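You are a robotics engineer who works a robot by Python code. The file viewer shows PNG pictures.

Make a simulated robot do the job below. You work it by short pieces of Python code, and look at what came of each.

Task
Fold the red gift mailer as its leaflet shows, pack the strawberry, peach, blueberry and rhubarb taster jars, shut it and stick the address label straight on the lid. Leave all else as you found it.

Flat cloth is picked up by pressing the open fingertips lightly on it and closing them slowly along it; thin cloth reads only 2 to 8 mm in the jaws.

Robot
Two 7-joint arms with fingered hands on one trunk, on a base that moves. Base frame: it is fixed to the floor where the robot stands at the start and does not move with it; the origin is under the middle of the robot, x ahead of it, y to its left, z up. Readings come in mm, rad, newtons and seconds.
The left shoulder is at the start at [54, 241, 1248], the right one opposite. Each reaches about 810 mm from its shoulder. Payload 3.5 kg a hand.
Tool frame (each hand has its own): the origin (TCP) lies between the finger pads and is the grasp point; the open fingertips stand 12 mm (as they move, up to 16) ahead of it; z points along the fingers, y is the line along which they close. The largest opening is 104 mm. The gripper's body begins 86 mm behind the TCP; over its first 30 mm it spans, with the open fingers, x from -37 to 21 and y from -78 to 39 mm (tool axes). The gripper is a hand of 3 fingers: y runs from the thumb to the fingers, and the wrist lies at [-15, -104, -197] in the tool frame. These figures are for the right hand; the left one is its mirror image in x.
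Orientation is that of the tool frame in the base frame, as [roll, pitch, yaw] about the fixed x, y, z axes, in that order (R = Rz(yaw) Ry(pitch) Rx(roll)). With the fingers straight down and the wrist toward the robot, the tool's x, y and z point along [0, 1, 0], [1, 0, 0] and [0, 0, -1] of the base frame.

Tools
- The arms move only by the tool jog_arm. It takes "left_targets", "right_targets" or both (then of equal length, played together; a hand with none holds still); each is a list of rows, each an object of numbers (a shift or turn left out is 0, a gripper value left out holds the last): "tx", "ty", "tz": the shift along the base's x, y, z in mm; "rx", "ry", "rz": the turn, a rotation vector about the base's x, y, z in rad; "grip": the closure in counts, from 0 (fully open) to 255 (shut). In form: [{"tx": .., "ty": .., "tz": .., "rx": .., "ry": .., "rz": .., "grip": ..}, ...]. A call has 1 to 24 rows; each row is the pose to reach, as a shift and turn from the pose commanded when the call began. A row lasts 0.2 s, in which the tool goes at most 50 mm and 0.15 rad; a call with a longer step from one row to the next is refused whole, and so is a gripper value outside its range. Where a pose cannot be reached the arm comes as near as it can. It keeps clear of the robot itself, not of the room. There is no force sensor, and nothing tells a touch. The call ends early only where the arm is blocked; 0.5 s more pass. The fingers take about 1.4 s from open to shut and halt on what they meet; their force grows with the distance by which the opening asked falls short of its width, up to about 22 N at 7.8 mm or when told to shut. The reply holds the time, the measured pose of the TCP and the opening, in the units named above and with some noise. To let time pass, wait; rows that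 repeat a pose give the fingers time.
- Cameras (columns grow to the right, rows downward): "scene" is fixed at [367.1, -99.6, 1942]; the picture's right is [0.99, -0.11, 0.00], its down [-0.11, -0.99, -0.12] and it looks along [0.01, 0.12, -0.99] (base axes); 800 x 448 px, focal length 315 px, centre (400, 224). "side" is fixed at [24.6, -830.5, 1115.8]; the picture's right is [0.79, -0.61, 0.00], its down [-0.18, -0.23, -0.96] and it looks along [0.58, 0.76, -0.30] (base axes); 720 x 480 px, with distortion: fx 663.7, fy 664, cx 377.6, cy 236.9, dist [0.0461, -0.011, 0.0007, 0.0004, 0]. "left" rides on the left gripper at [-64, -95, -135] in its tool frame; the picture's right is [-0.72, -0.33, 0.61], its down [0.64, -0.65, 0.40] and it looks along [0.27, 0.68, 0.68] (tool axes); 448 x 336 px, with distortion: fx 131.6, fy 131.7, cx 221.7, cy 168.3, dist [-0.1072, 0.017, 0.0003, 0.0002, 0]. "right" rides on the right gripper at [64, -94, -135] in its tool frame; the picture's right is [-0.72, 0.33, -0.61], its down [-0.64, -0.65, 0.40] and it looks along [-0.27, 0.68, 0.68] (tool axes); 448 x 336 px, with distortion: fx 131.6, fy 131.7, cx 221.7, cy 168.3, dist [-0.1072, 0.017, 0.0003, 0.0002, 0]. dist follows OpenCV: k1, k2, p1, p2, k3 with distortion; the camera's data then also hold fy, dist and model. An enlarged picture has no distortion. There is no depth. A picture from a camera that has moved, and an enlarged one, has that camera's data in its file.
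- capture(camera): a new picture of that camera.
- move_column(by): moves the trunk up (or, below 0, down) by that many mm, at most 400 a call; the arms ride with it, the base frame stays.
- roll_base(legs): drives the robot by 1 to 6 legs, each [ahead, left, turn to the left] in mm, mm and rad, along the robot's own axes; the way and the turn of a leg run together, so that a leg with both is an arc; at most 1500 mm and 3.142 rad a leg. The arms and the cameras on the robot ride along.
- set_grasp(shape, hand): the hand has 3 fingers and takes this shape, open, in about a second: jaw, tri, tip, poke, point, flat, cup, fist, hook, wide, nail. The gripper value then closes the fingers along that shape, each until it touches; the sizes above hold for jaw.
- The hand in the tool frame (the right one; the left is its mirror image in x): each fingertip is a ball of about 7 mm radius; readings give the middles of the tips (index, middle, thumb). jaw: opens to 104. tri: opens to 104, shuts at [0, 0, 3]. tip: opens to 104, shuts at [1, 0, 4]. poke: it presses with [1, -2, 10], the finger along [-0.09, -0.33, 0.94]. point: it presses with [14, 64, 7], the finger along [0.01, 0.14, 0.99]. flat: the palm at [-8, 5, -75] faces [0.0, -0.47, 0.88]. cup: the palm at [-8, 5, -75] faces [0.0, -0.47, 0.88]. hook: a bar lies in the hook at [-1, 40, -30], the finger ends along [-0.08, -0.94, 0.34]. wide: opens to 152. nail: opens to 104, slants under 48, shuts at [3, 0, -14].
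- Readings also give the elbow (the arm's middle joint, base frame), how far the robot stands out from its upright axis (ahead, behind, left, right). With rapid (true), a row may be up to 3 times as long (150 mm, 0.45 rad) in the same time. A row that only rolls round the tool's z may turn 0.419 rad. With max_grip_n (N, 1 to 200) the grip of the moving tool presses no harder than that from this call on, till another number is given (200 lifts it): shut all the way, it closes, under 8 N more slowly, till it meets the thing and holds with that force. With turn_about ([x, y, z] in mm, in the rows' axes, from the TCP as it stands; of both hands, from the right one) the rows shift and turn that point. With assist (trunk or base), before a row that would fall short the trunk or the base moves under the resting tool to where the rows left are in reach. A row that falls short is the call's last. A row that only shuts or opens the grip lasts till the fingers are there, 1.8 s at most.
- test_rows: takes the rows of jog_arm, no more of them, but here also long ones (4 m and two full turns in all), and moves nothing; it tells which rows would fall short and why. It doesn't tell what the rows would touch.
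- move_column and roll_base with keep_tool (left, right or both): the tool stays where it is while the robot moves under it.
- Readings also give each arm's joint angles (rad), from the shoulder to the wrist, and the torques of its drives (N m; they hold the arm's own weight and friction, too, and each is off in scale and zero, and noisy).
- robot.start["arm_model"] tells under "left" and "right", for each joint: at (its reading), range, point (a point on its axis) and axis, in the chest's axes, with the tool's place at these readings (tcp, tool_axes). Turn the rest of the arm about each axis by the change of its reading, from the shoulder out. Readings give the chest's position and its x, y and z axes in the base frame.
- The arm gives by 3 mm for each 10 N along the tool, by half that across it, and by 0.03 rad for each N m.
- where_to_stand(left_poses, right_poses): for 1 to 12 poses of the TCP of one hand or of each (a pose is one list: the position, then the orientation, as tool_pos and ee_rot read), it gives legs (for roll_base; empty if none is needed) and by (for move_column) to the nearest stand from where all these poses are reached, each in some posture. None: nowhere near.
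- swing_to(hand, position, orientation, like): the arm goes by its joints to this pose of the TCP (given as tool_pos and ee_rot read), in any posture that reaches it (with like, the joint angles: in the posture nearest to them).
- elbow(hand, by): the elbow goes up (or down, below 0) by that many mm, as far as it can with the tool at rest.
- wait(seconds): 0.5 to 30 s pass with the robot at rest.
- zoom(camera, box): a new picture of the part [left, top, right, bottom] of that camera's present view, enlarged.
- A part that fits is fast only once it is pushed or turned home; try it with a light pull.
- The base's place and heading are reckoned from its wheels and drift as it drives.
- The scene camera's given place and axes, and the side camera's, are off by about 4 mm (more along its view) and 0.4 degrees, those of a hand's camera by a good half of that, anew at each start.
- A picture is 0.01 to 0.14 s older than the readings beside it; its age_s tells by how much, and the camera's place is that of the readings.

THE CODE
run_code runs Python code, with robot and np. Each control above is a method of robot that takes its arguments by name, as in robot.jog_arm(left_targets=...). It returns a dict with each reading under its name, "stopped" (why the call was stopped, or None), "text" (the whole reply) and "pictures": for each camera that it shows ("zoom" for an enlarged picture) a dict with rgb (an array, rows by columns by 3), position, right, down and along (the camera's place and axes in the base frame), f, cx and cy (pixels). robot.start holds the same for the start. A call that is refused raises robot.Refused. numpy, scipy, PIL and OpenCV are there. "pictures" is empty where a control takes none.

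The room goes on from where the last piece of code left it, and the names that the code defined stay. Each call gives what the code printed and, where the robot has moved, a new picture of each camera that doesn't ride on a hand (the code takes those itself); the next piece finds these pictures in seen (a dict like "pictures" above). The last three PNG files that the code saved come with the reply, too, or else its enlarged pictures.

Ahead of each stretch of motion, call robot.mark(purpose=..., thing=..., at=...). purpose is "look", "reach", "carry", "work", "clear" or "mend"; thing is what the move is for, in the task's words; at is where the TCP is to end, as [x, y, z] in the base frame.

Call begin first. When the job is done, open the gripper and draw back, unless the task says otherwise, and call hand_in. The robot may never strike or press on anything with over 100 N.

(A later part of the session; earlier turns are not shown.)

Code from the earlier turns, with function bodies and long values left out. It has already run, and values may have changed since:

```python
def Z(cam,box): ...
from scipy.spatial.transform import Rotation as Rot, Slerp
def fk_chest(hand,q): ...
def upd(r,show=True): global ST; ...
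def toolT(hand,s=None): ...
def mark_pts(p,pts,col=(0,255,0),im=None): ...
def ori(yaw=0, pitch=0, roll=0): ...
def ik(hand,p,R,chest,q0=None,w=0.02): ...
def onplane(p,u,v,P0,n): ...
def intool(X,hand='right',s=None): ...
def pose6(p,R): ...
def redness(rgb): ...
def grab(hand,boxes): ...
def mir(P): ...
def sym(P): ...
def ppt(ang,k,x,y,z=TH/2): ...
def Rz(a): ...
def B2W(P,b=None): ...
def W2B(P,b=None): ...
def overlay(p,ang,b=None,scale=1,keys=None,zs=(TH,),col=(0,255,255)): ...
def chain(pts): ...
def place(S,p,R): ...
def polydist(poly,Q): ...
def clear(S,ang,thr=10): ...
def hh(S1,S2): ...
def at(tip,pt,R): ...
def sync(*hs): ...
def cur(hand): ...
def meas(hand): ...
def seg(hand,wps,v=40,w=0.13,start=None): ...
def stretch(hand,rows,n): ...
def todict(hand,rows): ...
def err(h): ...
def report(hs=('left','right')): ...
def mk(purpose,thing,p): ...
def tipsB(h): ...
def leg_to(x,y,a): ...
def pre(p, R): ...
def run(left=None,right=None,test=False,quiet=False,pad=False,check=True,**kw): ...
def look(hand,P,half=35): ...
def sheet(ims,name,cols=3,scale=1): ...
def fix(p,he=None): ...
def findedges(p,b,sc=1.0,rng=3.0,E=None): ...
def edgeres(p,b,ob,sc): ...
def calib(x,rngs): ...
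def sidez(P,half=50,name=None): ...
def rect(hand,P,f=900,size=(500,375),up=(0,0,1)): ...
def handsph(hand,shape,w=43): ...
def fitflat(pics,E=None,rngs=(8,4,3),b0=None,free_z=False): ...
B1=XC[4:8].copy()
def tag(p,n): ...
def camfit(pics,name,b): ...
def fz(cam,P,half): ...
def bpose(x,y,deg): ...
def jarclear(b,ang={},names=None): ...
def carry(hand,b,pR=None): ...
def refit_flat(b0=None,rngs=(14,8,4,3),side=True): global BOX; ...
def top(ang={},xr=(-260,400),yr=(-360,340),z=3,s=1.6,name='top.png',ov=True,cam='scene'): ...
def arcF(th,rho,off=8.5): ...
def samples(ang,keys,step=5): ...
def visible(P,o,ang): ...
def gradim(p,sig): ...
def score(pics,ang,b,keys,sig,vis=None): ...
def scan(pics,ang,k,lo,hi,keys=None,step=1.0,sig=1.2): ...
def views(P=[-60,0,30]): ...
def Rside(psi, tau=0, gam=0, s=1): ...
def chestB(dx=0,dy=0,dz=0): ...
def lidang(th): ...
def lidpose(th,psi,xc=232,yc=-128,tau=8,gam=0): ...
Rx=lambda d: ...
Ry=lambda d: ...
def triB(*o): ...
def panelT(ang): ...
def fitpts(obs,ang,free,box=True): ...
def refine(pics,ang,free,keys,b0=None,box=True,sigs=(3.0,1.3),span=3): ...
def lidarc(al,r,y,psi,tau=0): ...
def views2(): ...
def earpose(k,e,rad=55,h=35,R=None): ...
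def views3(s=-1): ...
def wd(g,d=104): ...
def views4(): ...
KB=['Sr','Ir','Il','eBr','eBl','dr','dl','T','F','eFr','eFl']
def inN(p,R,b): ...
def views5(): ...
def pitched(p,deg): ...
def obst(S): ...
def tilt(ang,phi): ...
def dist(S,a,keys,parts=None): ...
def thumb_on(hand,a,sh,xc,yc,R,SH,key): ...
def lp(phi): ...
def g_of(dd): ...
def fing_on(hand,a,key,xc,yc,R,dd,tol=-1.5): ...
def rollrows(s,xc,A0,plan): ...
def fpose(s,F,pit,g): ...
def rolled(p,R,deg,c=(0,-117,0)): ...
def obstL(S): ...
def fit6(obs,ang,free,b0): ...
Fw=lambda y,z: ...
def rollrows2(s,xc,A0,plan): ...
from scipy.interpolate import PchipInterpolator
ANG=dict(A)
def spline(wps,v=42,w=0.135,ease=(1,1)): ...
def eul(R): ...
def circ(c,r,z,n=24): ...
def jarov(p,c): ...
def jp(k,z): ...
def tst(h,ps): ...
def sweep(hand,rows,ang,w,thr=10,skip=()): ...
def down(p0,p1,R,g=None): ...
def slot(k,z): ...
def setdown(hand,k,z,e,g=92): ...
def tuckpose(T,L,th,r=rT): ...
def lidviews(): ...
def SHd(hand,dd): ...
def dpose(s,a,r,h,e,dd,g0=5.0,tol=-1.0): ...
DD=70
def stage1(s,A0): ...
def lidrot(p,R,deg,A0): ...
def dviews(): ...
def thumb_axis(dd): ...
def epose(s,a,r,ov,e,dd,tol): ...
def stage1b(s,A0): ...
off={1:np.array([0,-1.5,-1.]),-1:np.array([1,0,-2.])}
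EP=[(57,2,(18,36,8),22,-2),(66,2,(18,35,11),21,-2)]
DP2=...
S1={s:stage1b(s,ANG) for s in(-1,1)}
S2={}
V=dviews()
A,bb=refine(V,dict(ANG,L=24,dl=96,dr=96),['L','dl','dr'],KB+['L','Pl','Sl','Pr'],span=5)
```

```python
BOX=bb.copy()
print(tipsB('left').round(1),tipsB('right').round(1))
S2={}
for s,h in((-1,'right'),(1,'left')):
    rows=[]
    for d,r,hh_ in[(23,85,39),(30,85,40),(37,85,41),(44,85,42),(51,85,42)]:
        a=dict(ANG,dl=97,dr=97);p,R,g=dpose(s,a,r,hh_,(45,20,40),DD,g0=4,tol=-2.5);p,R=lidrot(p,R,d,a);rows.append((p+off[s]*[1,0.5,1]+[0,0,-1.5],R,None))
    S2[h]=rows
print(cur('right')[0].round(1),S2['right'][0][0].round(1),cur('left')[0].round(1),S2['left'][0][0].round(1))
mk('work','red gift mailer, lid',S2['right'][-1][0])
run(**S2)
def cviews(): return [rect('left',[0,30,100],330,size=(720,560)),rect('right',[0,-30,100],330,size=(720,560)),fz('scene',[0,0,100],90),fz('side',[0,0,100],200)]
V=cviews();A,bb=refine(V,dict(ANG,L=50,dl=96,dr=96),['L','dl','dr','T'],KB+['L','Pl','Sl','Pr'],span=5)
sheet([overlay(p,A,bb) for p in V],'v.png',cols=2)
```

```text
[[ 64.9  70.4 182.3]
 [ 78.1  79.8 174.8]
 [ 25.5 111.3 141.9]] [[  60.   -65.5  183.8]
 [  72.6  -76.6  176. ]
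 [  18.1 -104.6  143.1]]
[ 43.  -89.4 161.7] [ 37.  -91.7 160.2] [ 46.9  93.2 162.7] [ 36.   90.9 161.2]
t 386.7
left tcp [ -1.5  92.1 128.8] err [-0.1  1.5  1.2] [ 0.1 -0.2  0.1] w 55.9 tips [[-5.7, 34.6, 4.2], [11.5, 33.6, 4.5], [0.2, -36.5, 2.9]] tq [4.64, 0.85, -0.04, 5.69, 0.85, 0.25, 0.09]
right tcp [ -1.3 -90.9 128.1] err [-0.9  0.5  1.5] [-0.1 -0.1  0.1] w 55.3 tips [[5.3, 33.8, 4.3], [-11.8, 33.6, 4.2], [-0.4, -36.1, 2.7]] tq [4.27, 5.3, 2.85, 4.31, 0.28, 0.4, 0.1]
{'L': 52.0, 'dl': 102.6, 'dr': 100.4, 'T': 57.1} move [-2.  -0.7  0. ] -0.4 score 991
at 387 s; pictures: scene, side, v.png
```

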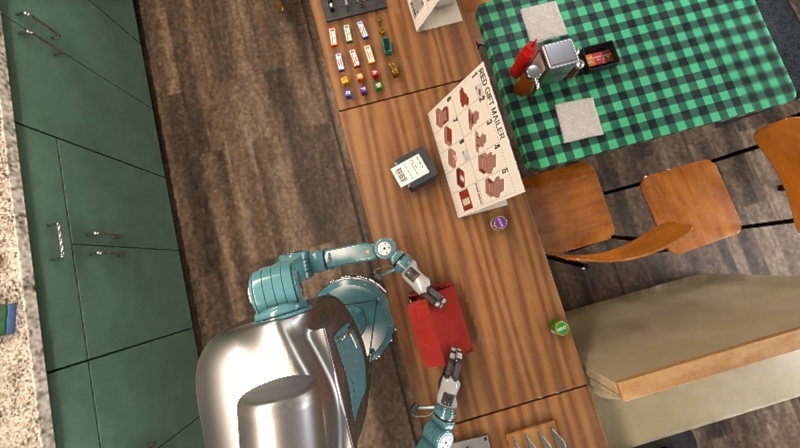

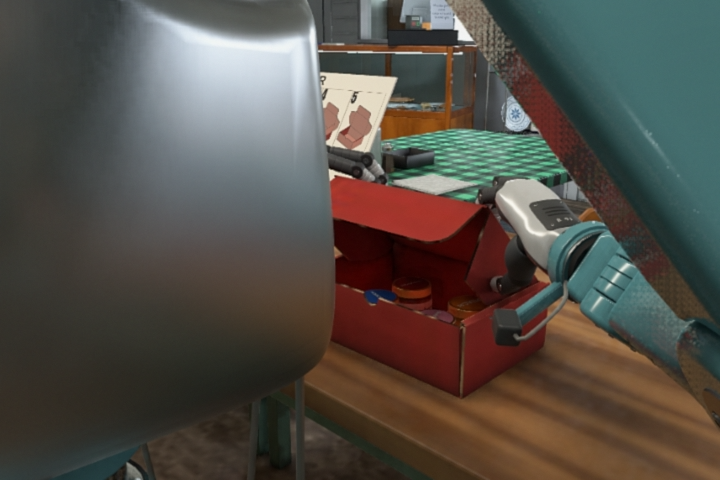

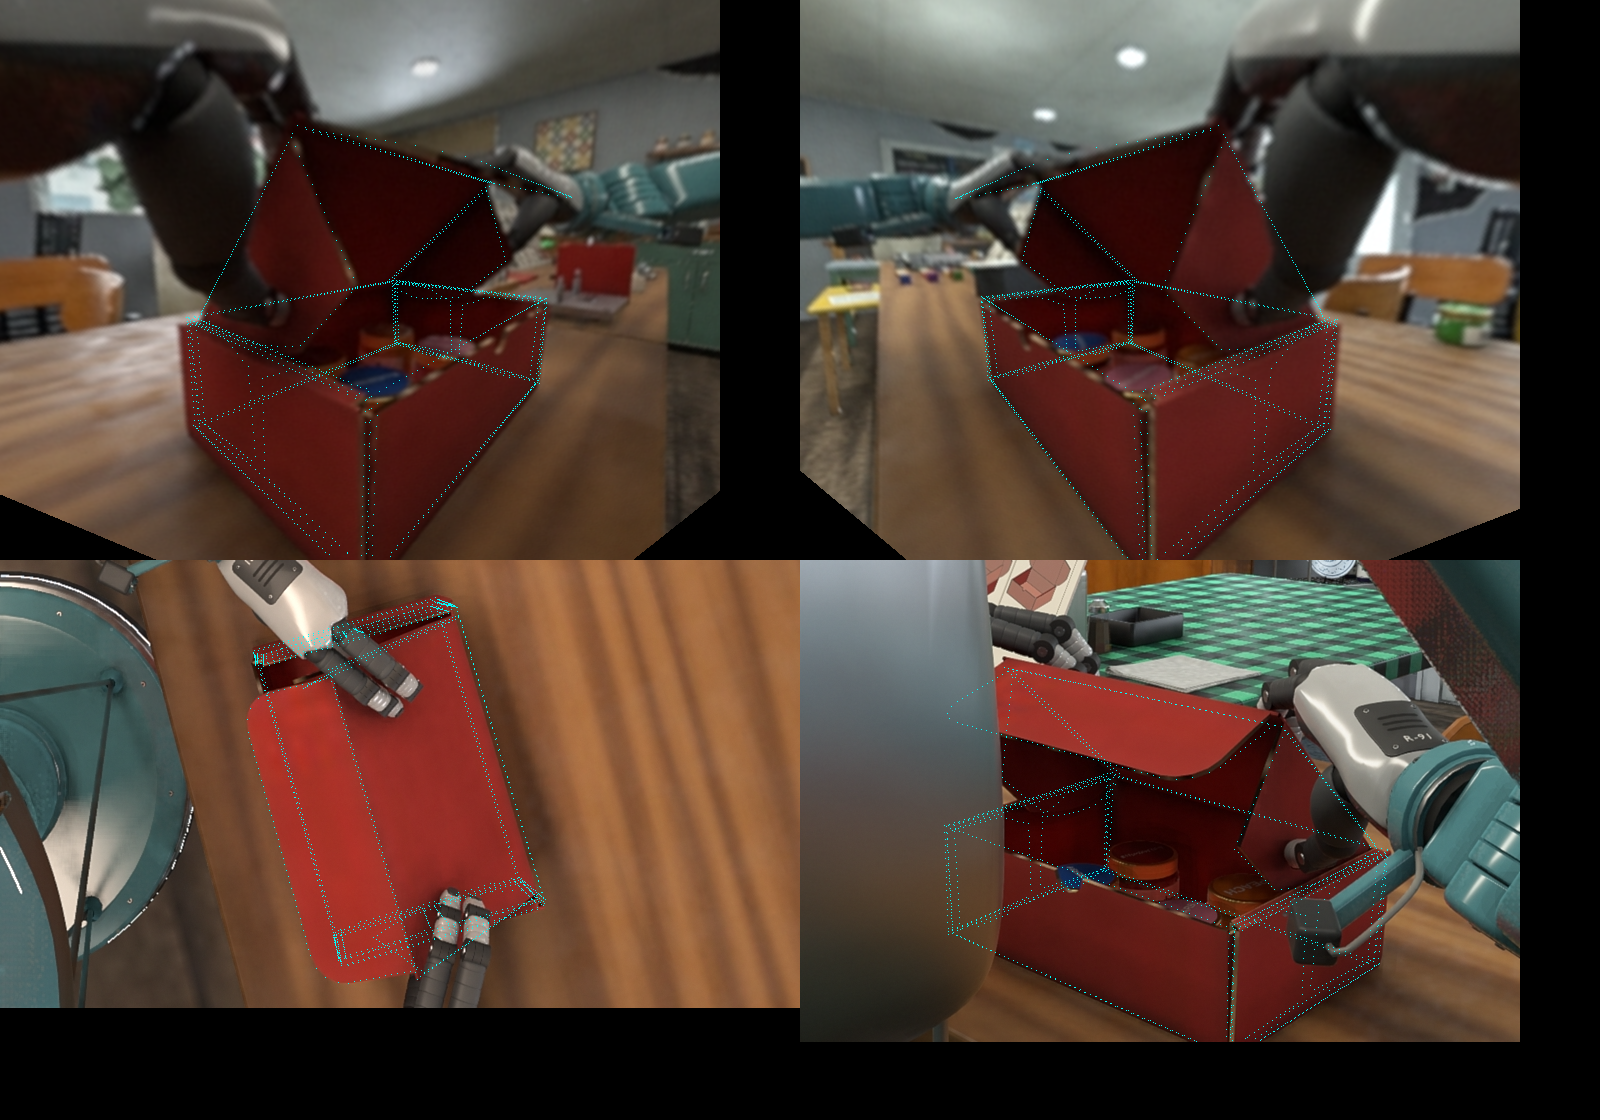

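```python
BOX=bb.copy();ANG.update(L=52,T=57,dl=90,dr=90)
print('in B1',W2B(BOX[:3],B1).round(1),np.degrees(BOX[3]-B1[3]).round(1))
PSI=40;yTh=-42
def tpose(op,T,rT,rF,gT=5.5,gF=6.5):
    a=dict(ANG,L=180-ANG['B']-op,T=T);Th=ppt(a,'T',301+rT,yTh,-gT);F=ppt(a,'L',152+rF,0,-gF);F[1]=yTh+(F[0]-Th[0])*np.tan(np.radians(PSI))
    v=F-Th;dd=np.linalg.norm(v);pit=np.degrees(np.arcsin(v[2]/dd));R=ori(PSI,pit)
    return Th-R@np.array([0,-dd/2,3]),R,a,dd,pit
TQ=[(41.5,57,54,138,9,13),(39,66,54,136,6.5,11),(36,76,54,134,5.5,10),(33,86,54,132,4.5,10),(31,96,54,130,3.5,10),(30,106,53,128,3,10),(26,105,48,128,3,9),(22,103,42,128,4,9)]
TT=[tpose(*t) for t in TQ]
RS=ori(-80,15);pS=np.array([99,45,55.])-RS@np.array([0,35,3.5]);SS=place(SHd('left',70),pS,RS)
print('stop',pS.round(),clear(SS,ANG,14),clear(SS,TT[-1][2],14))
for p,R,a,dd,pit in TT:
    S=place(SHd('right',dd),p,R);print(round(180-a['L']-a['B']),a['T'],p.round(),round(dd),round(pit),'tip',ppt(a,'T',369.8,0).round(),clear(S,a,7),hh(S,SS)[0],hh(S,place(SHd('left',70),*cur('left')))[0])
pR,RRr=cur('right');pL,Rl=cur('left');eR=eul(RRr);eL=eul(Rl);print(eR.round(),eL.round())
def rspl(wps,v=30,w=0.13):
    """spline with rotation matrices; wps (p,R,grip)"""
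    R0=wps[0][1];X=np.array([np.r_[p,Rot.from_matrix(R@R0.T).as_rotvec()] for p,R,g in wps],float)
    cost=lambda a,b:max(np.linalg.norm(b[:3]-a[:3])/v,np.linalg.norm(b[3:]-a[3:])/w,1e-6)
    s=np.r_[0,np.cumsum([max(cost(a,b),0.05) for a,b in zip(X[:-1],X[1:])])];f=PchipInterpolator(s,X);ss=np.linspace(0,s[-1],400);Y=f(ss);c=np.r_[0,np.cumsum([cost(a,b) for a,b in zip(Y[:-1],Y[1:])])]
    n=int(np.ceil(c[-1]+1.2));wt=np.ones(n)
    if n>2: wt[0]=0.5
    if n>3: wt[-1]=0.4;wt[-2]=0.85
    out=[]
    for t in np.cumsum(wt)/wt.sum()*c[-1]:
        si=np.interp(t,c,ss);y=f(si);k=min(len(wps)-1,int(np.searchsorted(s,si-1e-6)));out.append((y[:3],Rot.from_rotvec(y[3:]).as_matrix()@R0,wps[k][2]))
    return out
def slerp(Ra,Rb,f): return Rot.from_rotvec(Rot.from_matrix(Rb@Ra.T).as_rotvec()*f).as_matrix()@Ra
p0,R0_,a0,dd0,_=TT[0];G0=round(g_of(dd0))
Ra=[(pR+[0,-13,0],RRr,None)]+rspl([(pR+[0,-13,0],RRr,None),(pR+[-6,-24,28],slerp(RRr,R0_,0.3),G0),(np.array([-42,-85,200]),slerp(RRr,R0_,0.75),G0),(p0+[-3,-14,14],R0_,G0),(p0,R0_,G0)])
print([(i,c) for i,(p,R,g) in enumerate(Ra) for c in clear(place(SHd('right',70 if i<2 else dd0),p,R),ANG,7)])
pL1=pL+[0,13,0]
Lb=rspl([(pL1,Rl,None),(pL1+[30,22,14],slerp(Rl,RS,0.3),None),(pS+[10,22,62],slerp(Rl,RS,0.85),None),(pS+[6,0,15],RS,None),(pS,RS,None)])
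print([(i,c) for i,(p,R,g) in enumerate(Lb) for c in clear(place(SHd('left',70),p,R),ANG,7)],len(Ra),len(Lb))
print(tst('right',[(p,R) for p,R,g in Ra]+[t[:2] for t in TT[1:]]),tst('left',[(p,R) for p,R,g in Lb]))
```

```text
in B1 [-64.1 -45.    0. ] -0.3
stop [93. 79. 49.] [('thumb', 'B', -1.0), ('thumb', 'L', 12.1), ('thumb', 'eBl', -0.5), ('thumb', 'dl', 11.2), ('thumb', 'Sl', 0.3), ('thumb', 'Pl', 5.7), ('thumb', 'Il', 7.6), ('index', 'B', 0.9), ('index', 'L', 1.7)] [('thumb', 'B', -1.0), ('thumb', 'L', 12.2), ('thumb', 'eBl', -0.5), ('thumb', 'dl', 11.2), ('thumb', 'Sl', 0.3), ('thumb', 'Pl', 5.7), ('thumb', 'Il', 7.6), ('index', 'B', 0.9), ('index', 'L', 2.1)]
42 57 [-49. -12. 178.] 95 5 tip [-97.   0. 157.] [('thumb', 'T', 1.0), ('index', 'L', 1.7), ('index', 'T', 6.2)] 97 36
39 66 [-52. -13. 166.] 93 12 tip [-96.   0. 139.] [('thumb', 'T', -1.5), ('index', 'L', -0.1), ('index', 'T', 5.7), ('mid', 'L', 6.8)] 99 39
36 76 [-54. -15. 153.] 90 19 tip [-92.   0. 120.] [('thumb', 'T', -2.5), ('index', 'L', -0.9), ('index', 'T', 6.3), ('mid', 'L', 5.5)] 102 44
33 86 [-53. -19. 141.] 85 28 tip [-85.   0. 103.] [('thumb', 'T', -3.5), ('index', 'L', -0.6), ('mid', 'L', 5.3)] 106 50
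31 96 [-51. -22. 133.] 80 36 tip [-76.   0.  91.] [('thumb', 'T', -4.5), ('index', 'L', -0.4), ('mid', 'L', 5.2)] 109 56
30 106 [-46. -26. 128.] 73 43 tip [-65.   0.  85.] [('thumb', 'T', -5.0), ('index', 'L', -0.3), ('mid', 'L', 5.2)] 112 62
26 105 [-49. -28. 121.] 67 44 tip [-66.   0.  75.] [('thumb', 'T', -5.0), ('index', 'L', -1.1), ('mid', 'L', 3.7)] 116 69
22 103 [-53. -28. 116.] 63 43 tip [-68.   0.  65.] [('thumb', 'T', -4.0), ('index', 'L', -0.9), ('mid', 'L', 3.2)] 118 73
[58. 53. -1.] [-57.  53.   1.]
[(0, ('thumb', 'dr', 4.7)), (0, ('index', 'L', -0.4)), (1, ('index', 'L', 3.8)), (9, ('index', 'L', 6.8)), (10, ('thumb', 'T', 1.0)), (10, ('index', 'L', 1.7)), (10, ('index', 'T', 6.2))]
[(6, ('thumb', 'B', 5.6)), (6, ('thumb', 'eBl', 6.7)), (7, ('thumb', 'B', 2.6)), (7, ('thumb', 'eBl', 3.4)), (7, ('thumb', 'Sl', 4.9)), (7, ('index', 'B', 6.5)), (8, ('thumb', 'B', -1.0)), (8, ('thumb', 'eBl', -0.5)), (8, ('thumb', 'Sl', 0.3)), (8, ('thumb', 'Pl', 5.7)), (8, ('index', 'B', 0.9)), (8, ('index', 'L', 1.7))] 11 9
every row is in reach right  every row is in reach left
at 387 s; pictures: scene, side
```

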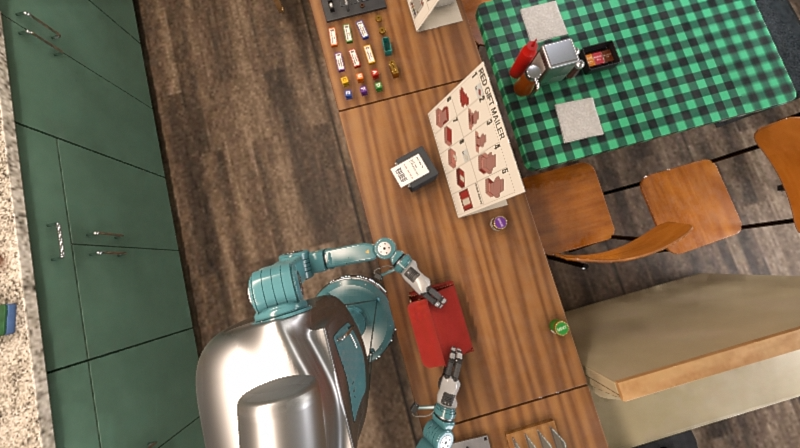

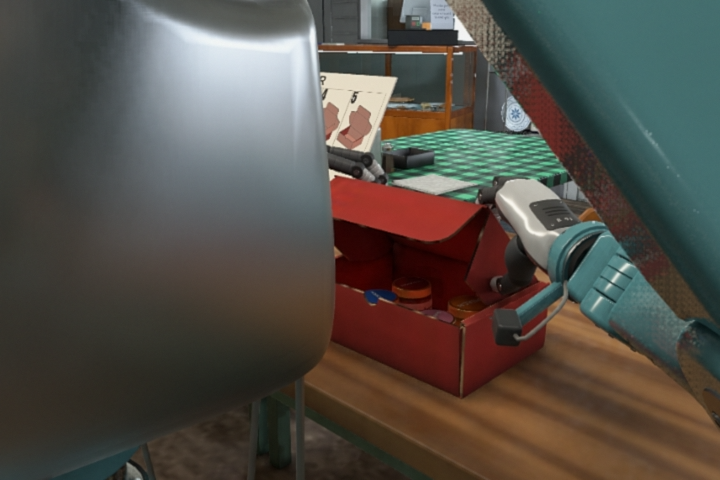

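```python
yTh=-28;TT=[tpose(*t) for t in TQ];p0,R0_,a0,dd0,_=TT[0];G0=round(g_of(dd0))
RS=ori(-89,15);pS=np.array([99.5,5,55.])-RS@np.array([0,35,3.5]);SS=place(SHd('left',70),pS,RS);print(clear(SS,ANG,8))
Ra=[(pR+[0,-13,0],RRr,None)]+rspl([(pR+[0,-13,0],RRr,None),(pR+[-6,-24,28],slerp(RRr,R0_,0.3),G0),(np.array([-42,-80,200]),slerp(RRr,R0_,0.75),G0),(p0+[-3,-14,14],R0_,G0),(p0,R0_,G0)])
print([hh(place(SHd('right',dd0),p,R),place(SHd('left',70),pL1,Rl))[0] for p,R,g in Ra])
Lb=rspl([(pL1,Rl,None),(pL1+[34,12,16],slerp(Rl,RS,0.3),None),(pS+[10,26,66],slerp(Rl,RS,0.85),None),(pS+[7,2,18],RS,None),(pS,RS,None)])
print([(i,c) for i,(p,R,g) in enumerate(Lb) for c in clear(place(SHd('left',70),p,R),ANG,6)],[hh(place(SHd('right',dd0),p0,R0_),place(SHd('left',70),p,R))[0] for p,R,g in Lb])
mk('reach','red gift mailer, tuck flap',p0)
run(left=[(pL1,Rl,None)],right=Ra,pad=True,quiet=True)
V=cviews();A,bb=refine(V,ANG,['L','dl','dr','T'],KB+['L','Pl','Sl','Pr'],span=4)
assert abs(A['L']-52)<6 and np.linalg.norm(bb[:2]-BOX[:2])<5
mk('reach','red gift mailer, back wall',pS)
run(left=Lb)
V=cviews();A,bb=refine(V,A,['L','dl','dr','T'],KB+['L','Pl','Sl','Pr'],span=4)
sheet([overlay(p,A,bb) for p in V],'v.png',cols=2)
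```

```text
[('thumb', 'B', 4.2), ('thumb', 'L', 4.7), ('index', 'B', 0.5), ('index', 'L', 1.3)]
[138, 142, 146, 147, 142, 134, 120, 95, 68, 45, 35]
[(9, ('thumb', 'B', 4.2)), (9, ('thumb', 'L', 4.7)), (9, ('index', 'B', 0.5)), (9, ('index', 'L', 1.3))] [39, 46, 54, 63, 71, 81, 82, 83, 85, 84]
{'L': 51.4, 'dl': 91.6, 'dr': 94.1, 'T': 59.8} move [-0.7  0.7  0. ] 0.1 score 849
t 391.9
left tcp [98.9 39.7 48.7] err [-0.  -0.  -0.7] [-0.   0.1  0. ] w 54.5 tips [[-5.2, 34.2, 3.6], [11.5, 33.6, 4.5], [-0.9, -35.2, 2.7]] tq [15.39, -0.58, 2.03, 5.21, 0.98, -0.25, 0.06]
{'L': 51.5, 'dl': 92.5, 'dr': 95.5, 'T': 58.8} move [ 0.1 -0.1  0. ] 0.2 score 597
at 392 s; pictures: scene, side, v.png
```

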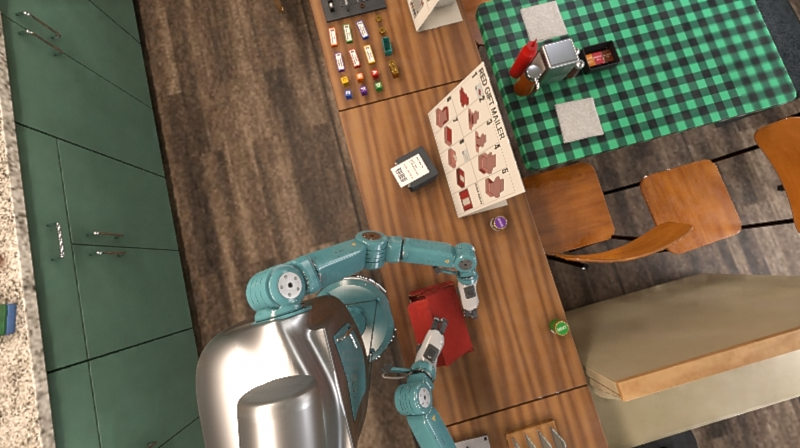

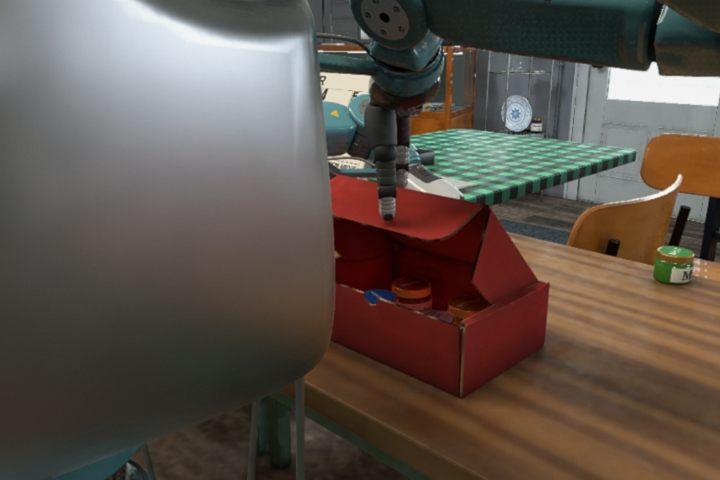

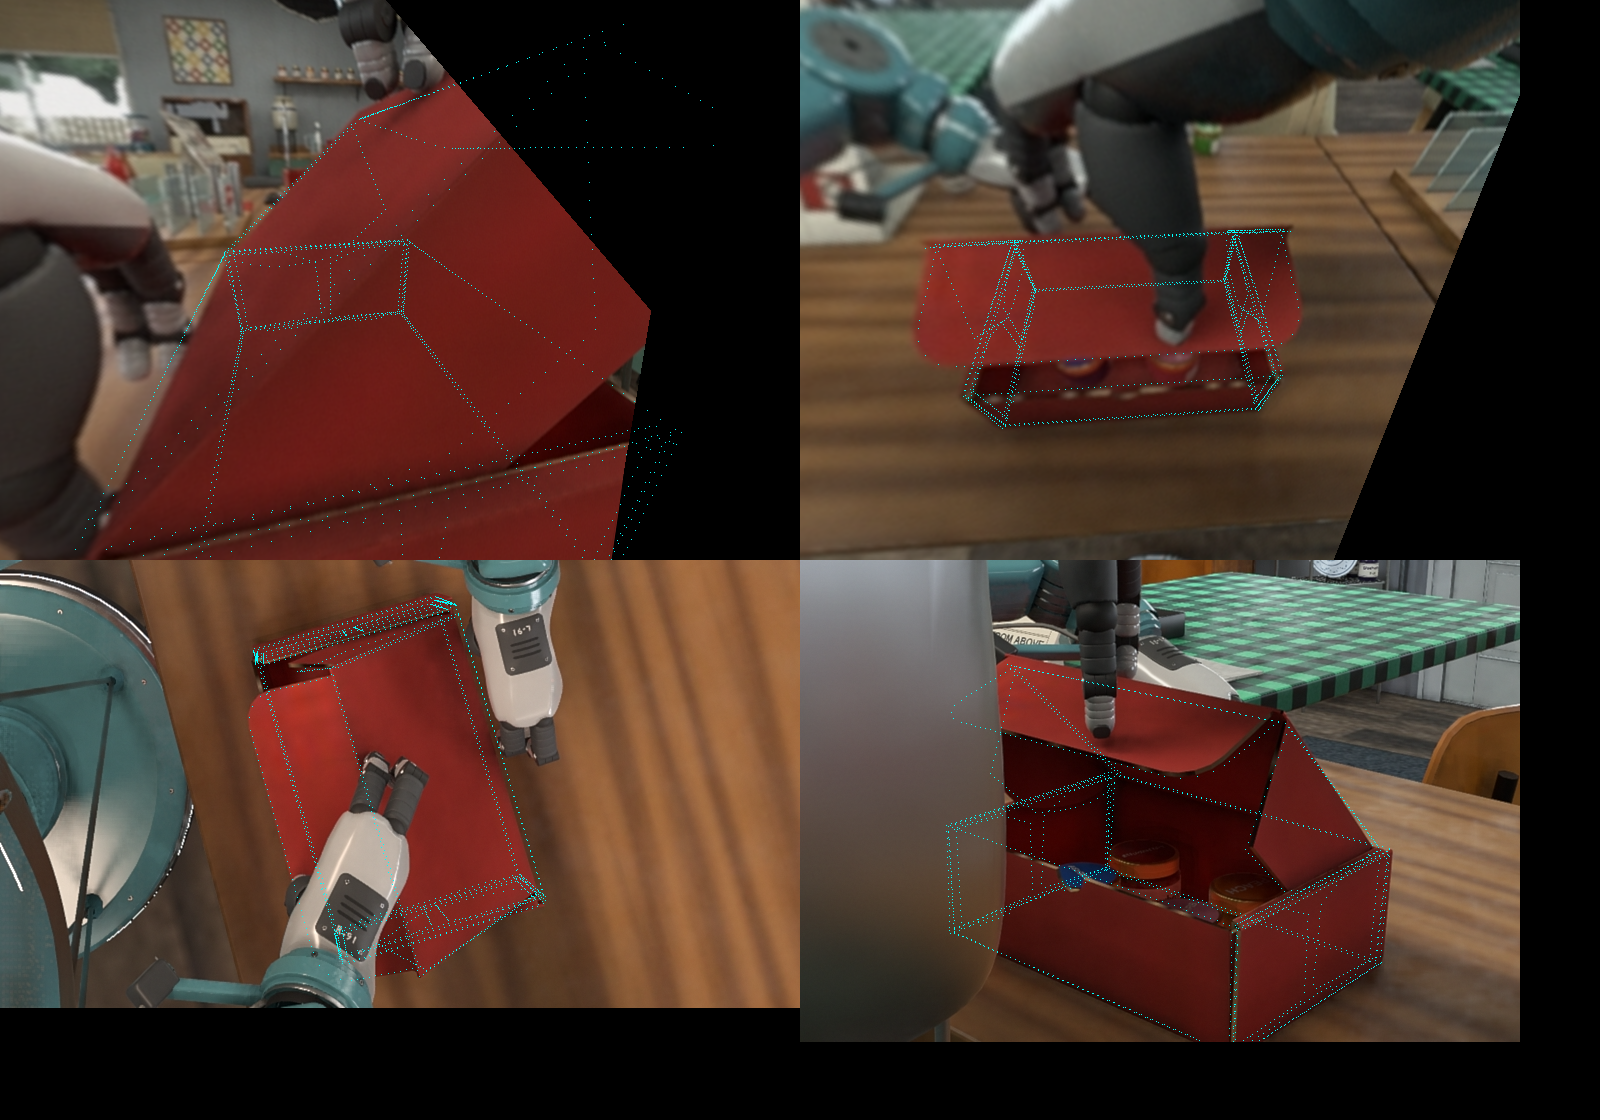

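```python
GT=[59,59,71,83,95,112,127,137];oR=np.array([1,0,-2.])
rows=seg('right',[(t[0]+oR,t[1],g) for t,g in zip(TT[1:6],GT[1:6])],v=14,w=0.145)
mk('work','red gift mailer, tuck flap',rows[-1][0])
run(right=rows)
def tviews(): return [rect('right',[-70,0,90],420,size=(720,560)),fz('scene',[-20,0,80],70),fz('side',[-50,-50,100],130)]
V=tviews();A,bb=refine(V,TT[5][2],['L','T','F'],KB+['L','Pl','Sl','Pr'],span=4)
print('tip',ppt(A,'T',369.8,0).round(1),'wall top',ppt(A,'F',-152,0,3).round(1),tipsB('right').round(1))
sheet([overlay(p,A,bb) for p in V],'v.png',cols=2)
```

```text
t 393.8
right tcp [-47.7 -11.9 128.8] err [-2.6  0.1  2.6] [0.1 0.1 0.2] w 58.8 tips [[6.0, 39.8, 4.5], [-10.4, 36.0, 3.3], [2.3, -32.6, 3.1]] tq [5.85, 3.06, 3.49, 2.69, -0.45, -0.63, -0.04]
{'L': 63.1, 'T': 110.9, 'F': 86.5} move [-0.7 -0.5  0. ] -0.6 score 561
tip [-58.8   0.   84.5] wall top [-79.7   0.   76.9] [[-26.9  13.4 152.5]
 [-19.1  -1.4 150.8]
 [-65.9 -24.2 104.3]]
at 394 s; pictures: scene, side, v.png
```

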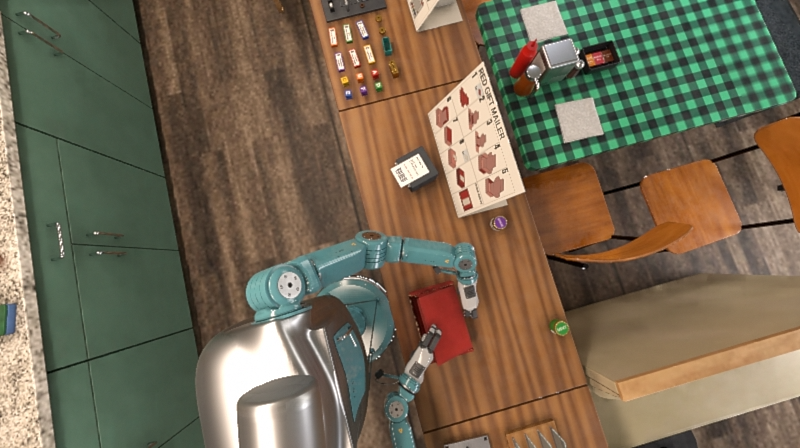

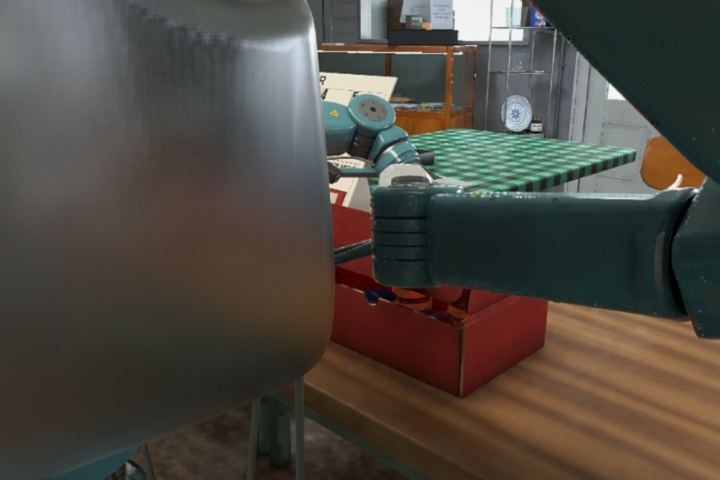

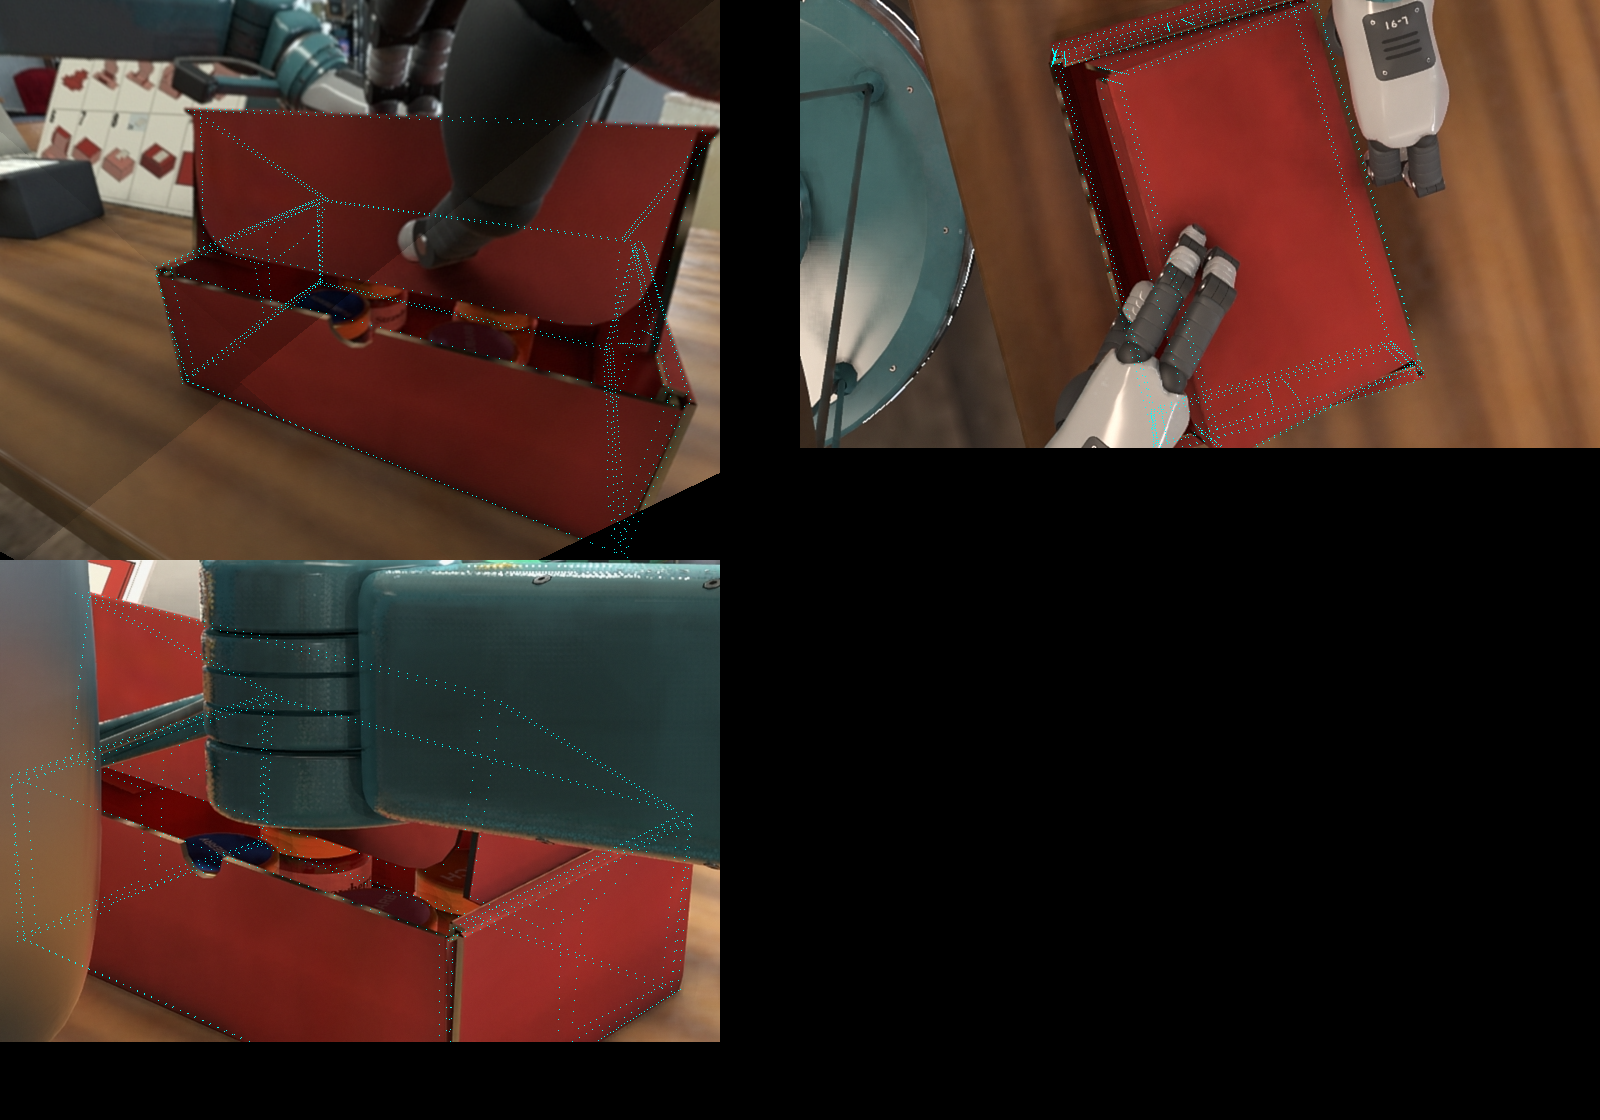

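```python
BOX=bb.copy();ANG.update(F=87)
t1=tpose(26,104,48,128,5,9);t2=tpose(21,101,41,128,6,8.5)
print(t1[3:],t2[3:],ppt(t2[2],'T',369.8,0).round(),(t2[0]+t2[1]@[0,-t2[3]/2,3]).round())
def fl(op,r,pit,dd,gF=8.5):
    a=dict(ANG,L=180-ANG['B']-op,T=92+op*0.3);F=ppt(a,'L',152+r,0,-gF);F[1]=2;R=ori(PSI,pit);return F-R@np.array([0,dd/2,3.5]),R,round(g_of(dd)),a,dd
FL=[fl(19,129,36,74),fl(16,130,29,88),fl(11,131,23,100),fl(5,132,18,108),fl(0,132,16,108,7),fl(-1.2,132,16,108,6)]
for p,R,g,a,dd in FL: print(p.round(),g,clear(place(SHd('right',dd),p,R),a,6))
rows=seg('right',[(t1[0]+oR,t1[1],round(g_of(t1[3]))),(t2[0]+oR,t2[1],round(g_of(t2[3])))],v=9)
mk('work','red gift mailer, lid',FL[-1][0])
run(right=rows,quiet=True)
V=tviews();A,bb=refine(V,t2[2],['L','T'],KB+['L','Pl','Sl','Pr'],span=4)
tip=ppt(A,'T',369.8,0);print('tip',tip.round(1));im0=overlay(V[0],A,bb)
assert tip[2]<72 and tip[0]>-77
run(right=seg('right',[(p+oR,R,g) for p,R,g,*_ in FL],v=16,w=0.145))
V=tviews();A,bb=refine(V,dict(FL[-1][3]),['L','F','B'],['L','F','B','Sr','Sl','Pr','Pl'],span=3)
sheet([im0]+[overlay(p,A,bb,keys=['L','F','B','Sr','Sl']) for p in V],'v.png',cols=2)
```

```text
(np.float64(69.29587090377069), np.float64(41.40553431631299)) (np.float64(63.97551682829546), np.float64(39.722507027850284)) [-70.   0.  63.] [-72. -28.  91.]
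[-62. -19. 109.] 110 [('thumb', 'F', 0.6), ('index', 'L', -1.1), ('mid', 'L', 2.5)]
[-72. -24. 104.] 76 [('index', 'L', -0.9), ('mid', 'L', 2.1)]
[-82. -28.  95.] 46 [('index', 'L', -0.7), ('mid', 'L', 1.4)]
[-90. -32.  85.] 27 [('index', 'L', -0.3), ('mid', 'L', 0.7)]
[-91. -32.  74.] 27 [('index', 'L', -1.5), ('mid', 'L', -1.5)]
[-92. -32.  70.] 27 [('index', 'L', -2.4), ('index', 'T', 5.7), ('mid', 'L', -2.6)]
{'L': 75.4, 'T': 97.9} move [-0.9  0.6  0. ] -0.0 score 378
tip [-72.7   0.   55.4]
t 397.1
right tcp [-92.4 -30.5  71.3] err [-1.9  1.5  3.2] [ 0.  -0.2  0. ] w 99.1 tips [[6.0, 58.3, 3.3], [-10.3, 60.1, 4.0], [-0.3, -55.6, 3.1]] tq [6.02, 1.54, 2.52, 3.36, -0.07, 0.02, 0.08]
{'L': 95.5, 'F': 89.8, 'B': 87.0} move [-0.9 -0.6  0. ] -0.1 score 296
at 397 s; pictures: scene, side, v.png
```

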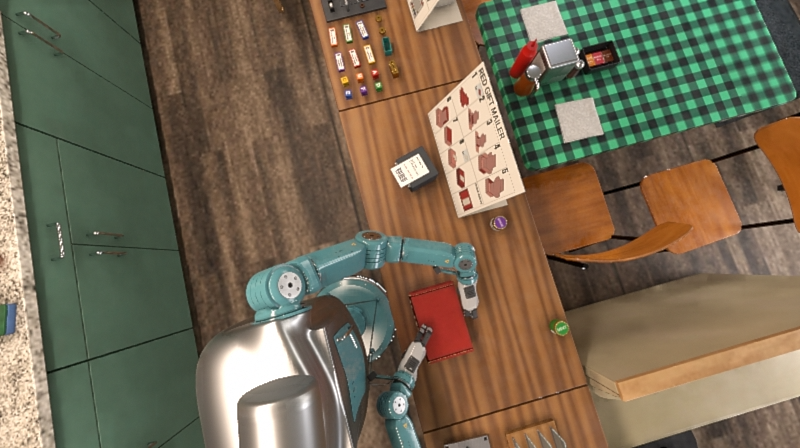

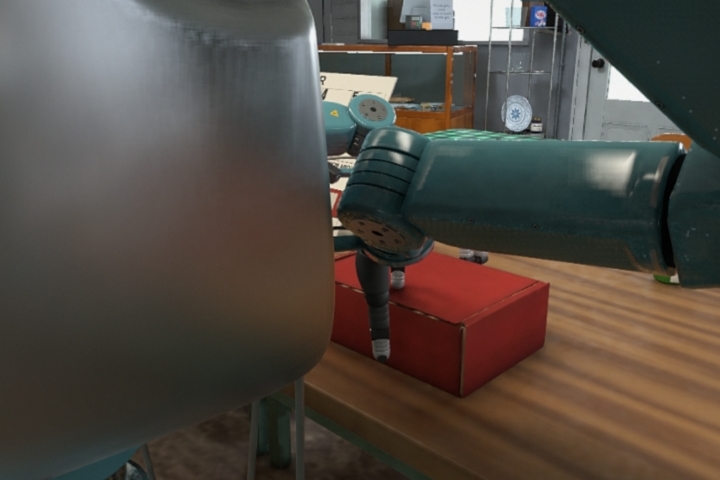

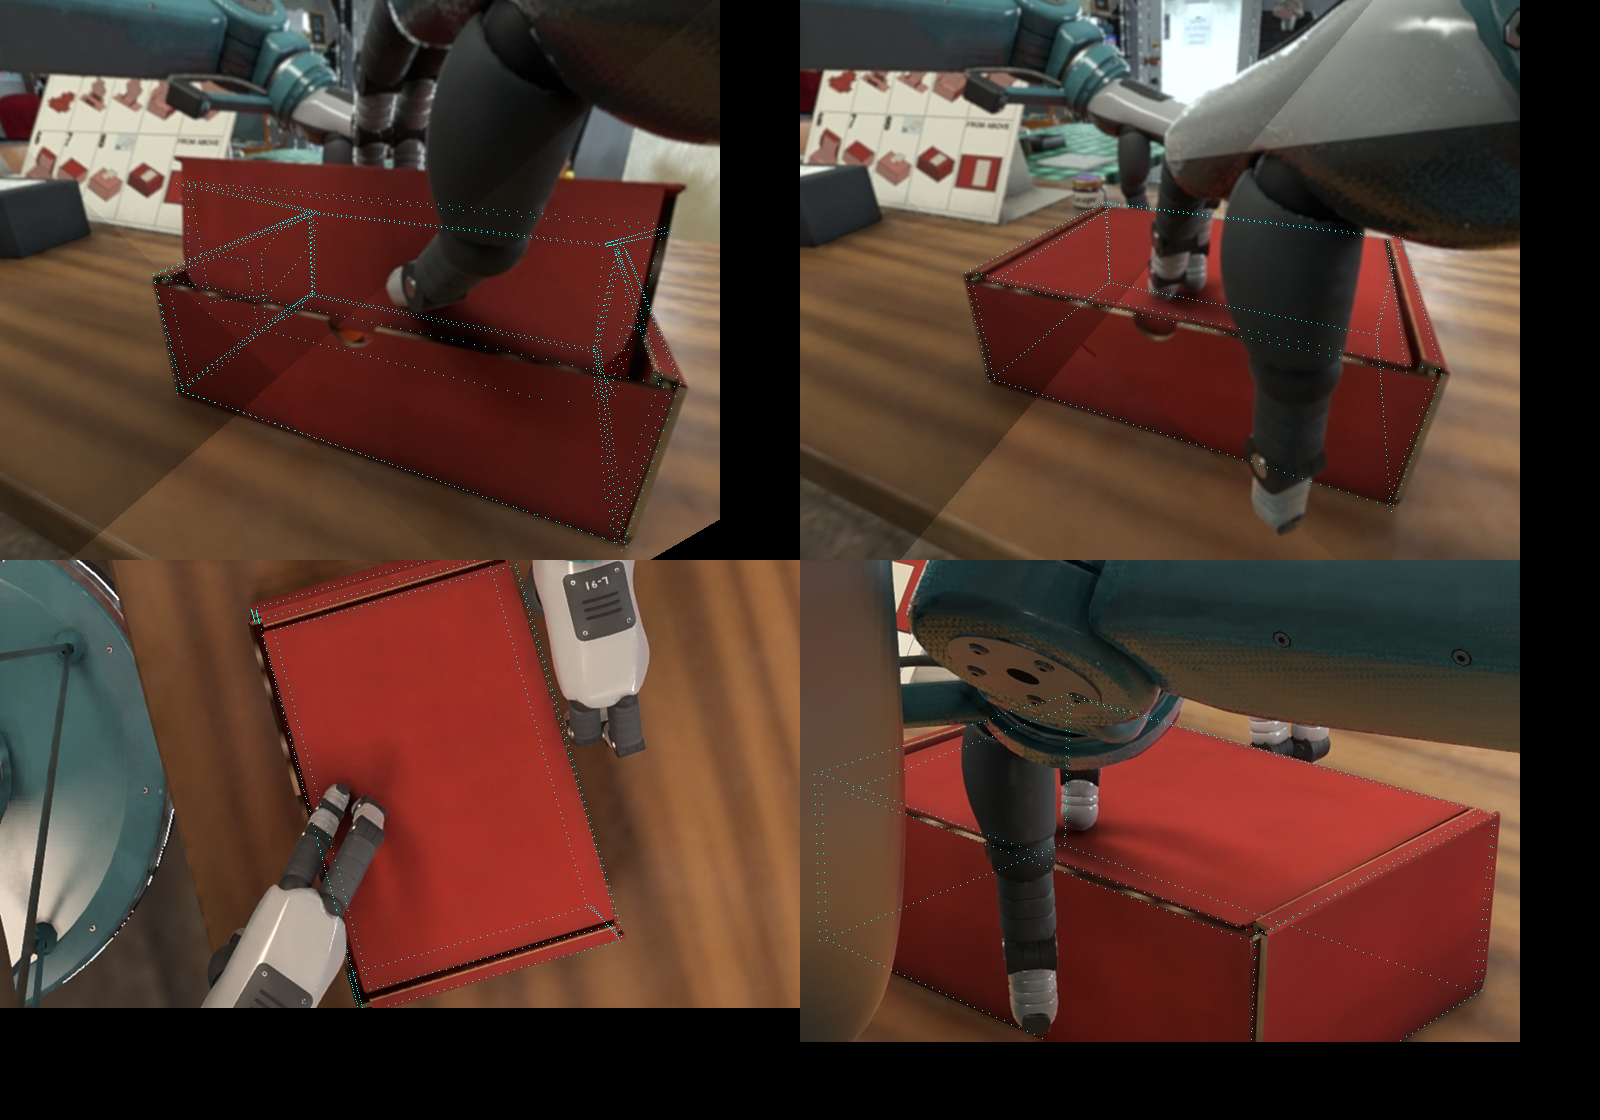

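```python
BOX=bb.copy();ANG.update(L=93.5,T=90,F=89,B=87)
z1=Z('scene',[445,150,525,225]);z2=Z('scene',[450,180,490,222])
print(z1['rgb'].shape,z2['rgb'].shape)
LPb=W2B(B2W([-20,505,62],B1));print(LPb)
zr=rect('right',W2B(B2W([150,340,60],B1)),2200,size=(800,560))
LS=fz('scene',LPb+[25,8,0],40)
sheet([z1['rgb'],z2['rgb'],zr['rgb'],LS['rgb']],'v.png',cols=2)
```

```text
(448, 800, 3) (448, 800, 3)
[ 36.37703306 551.82800317  62.        ]
at 397 s; pictures: v.png
```

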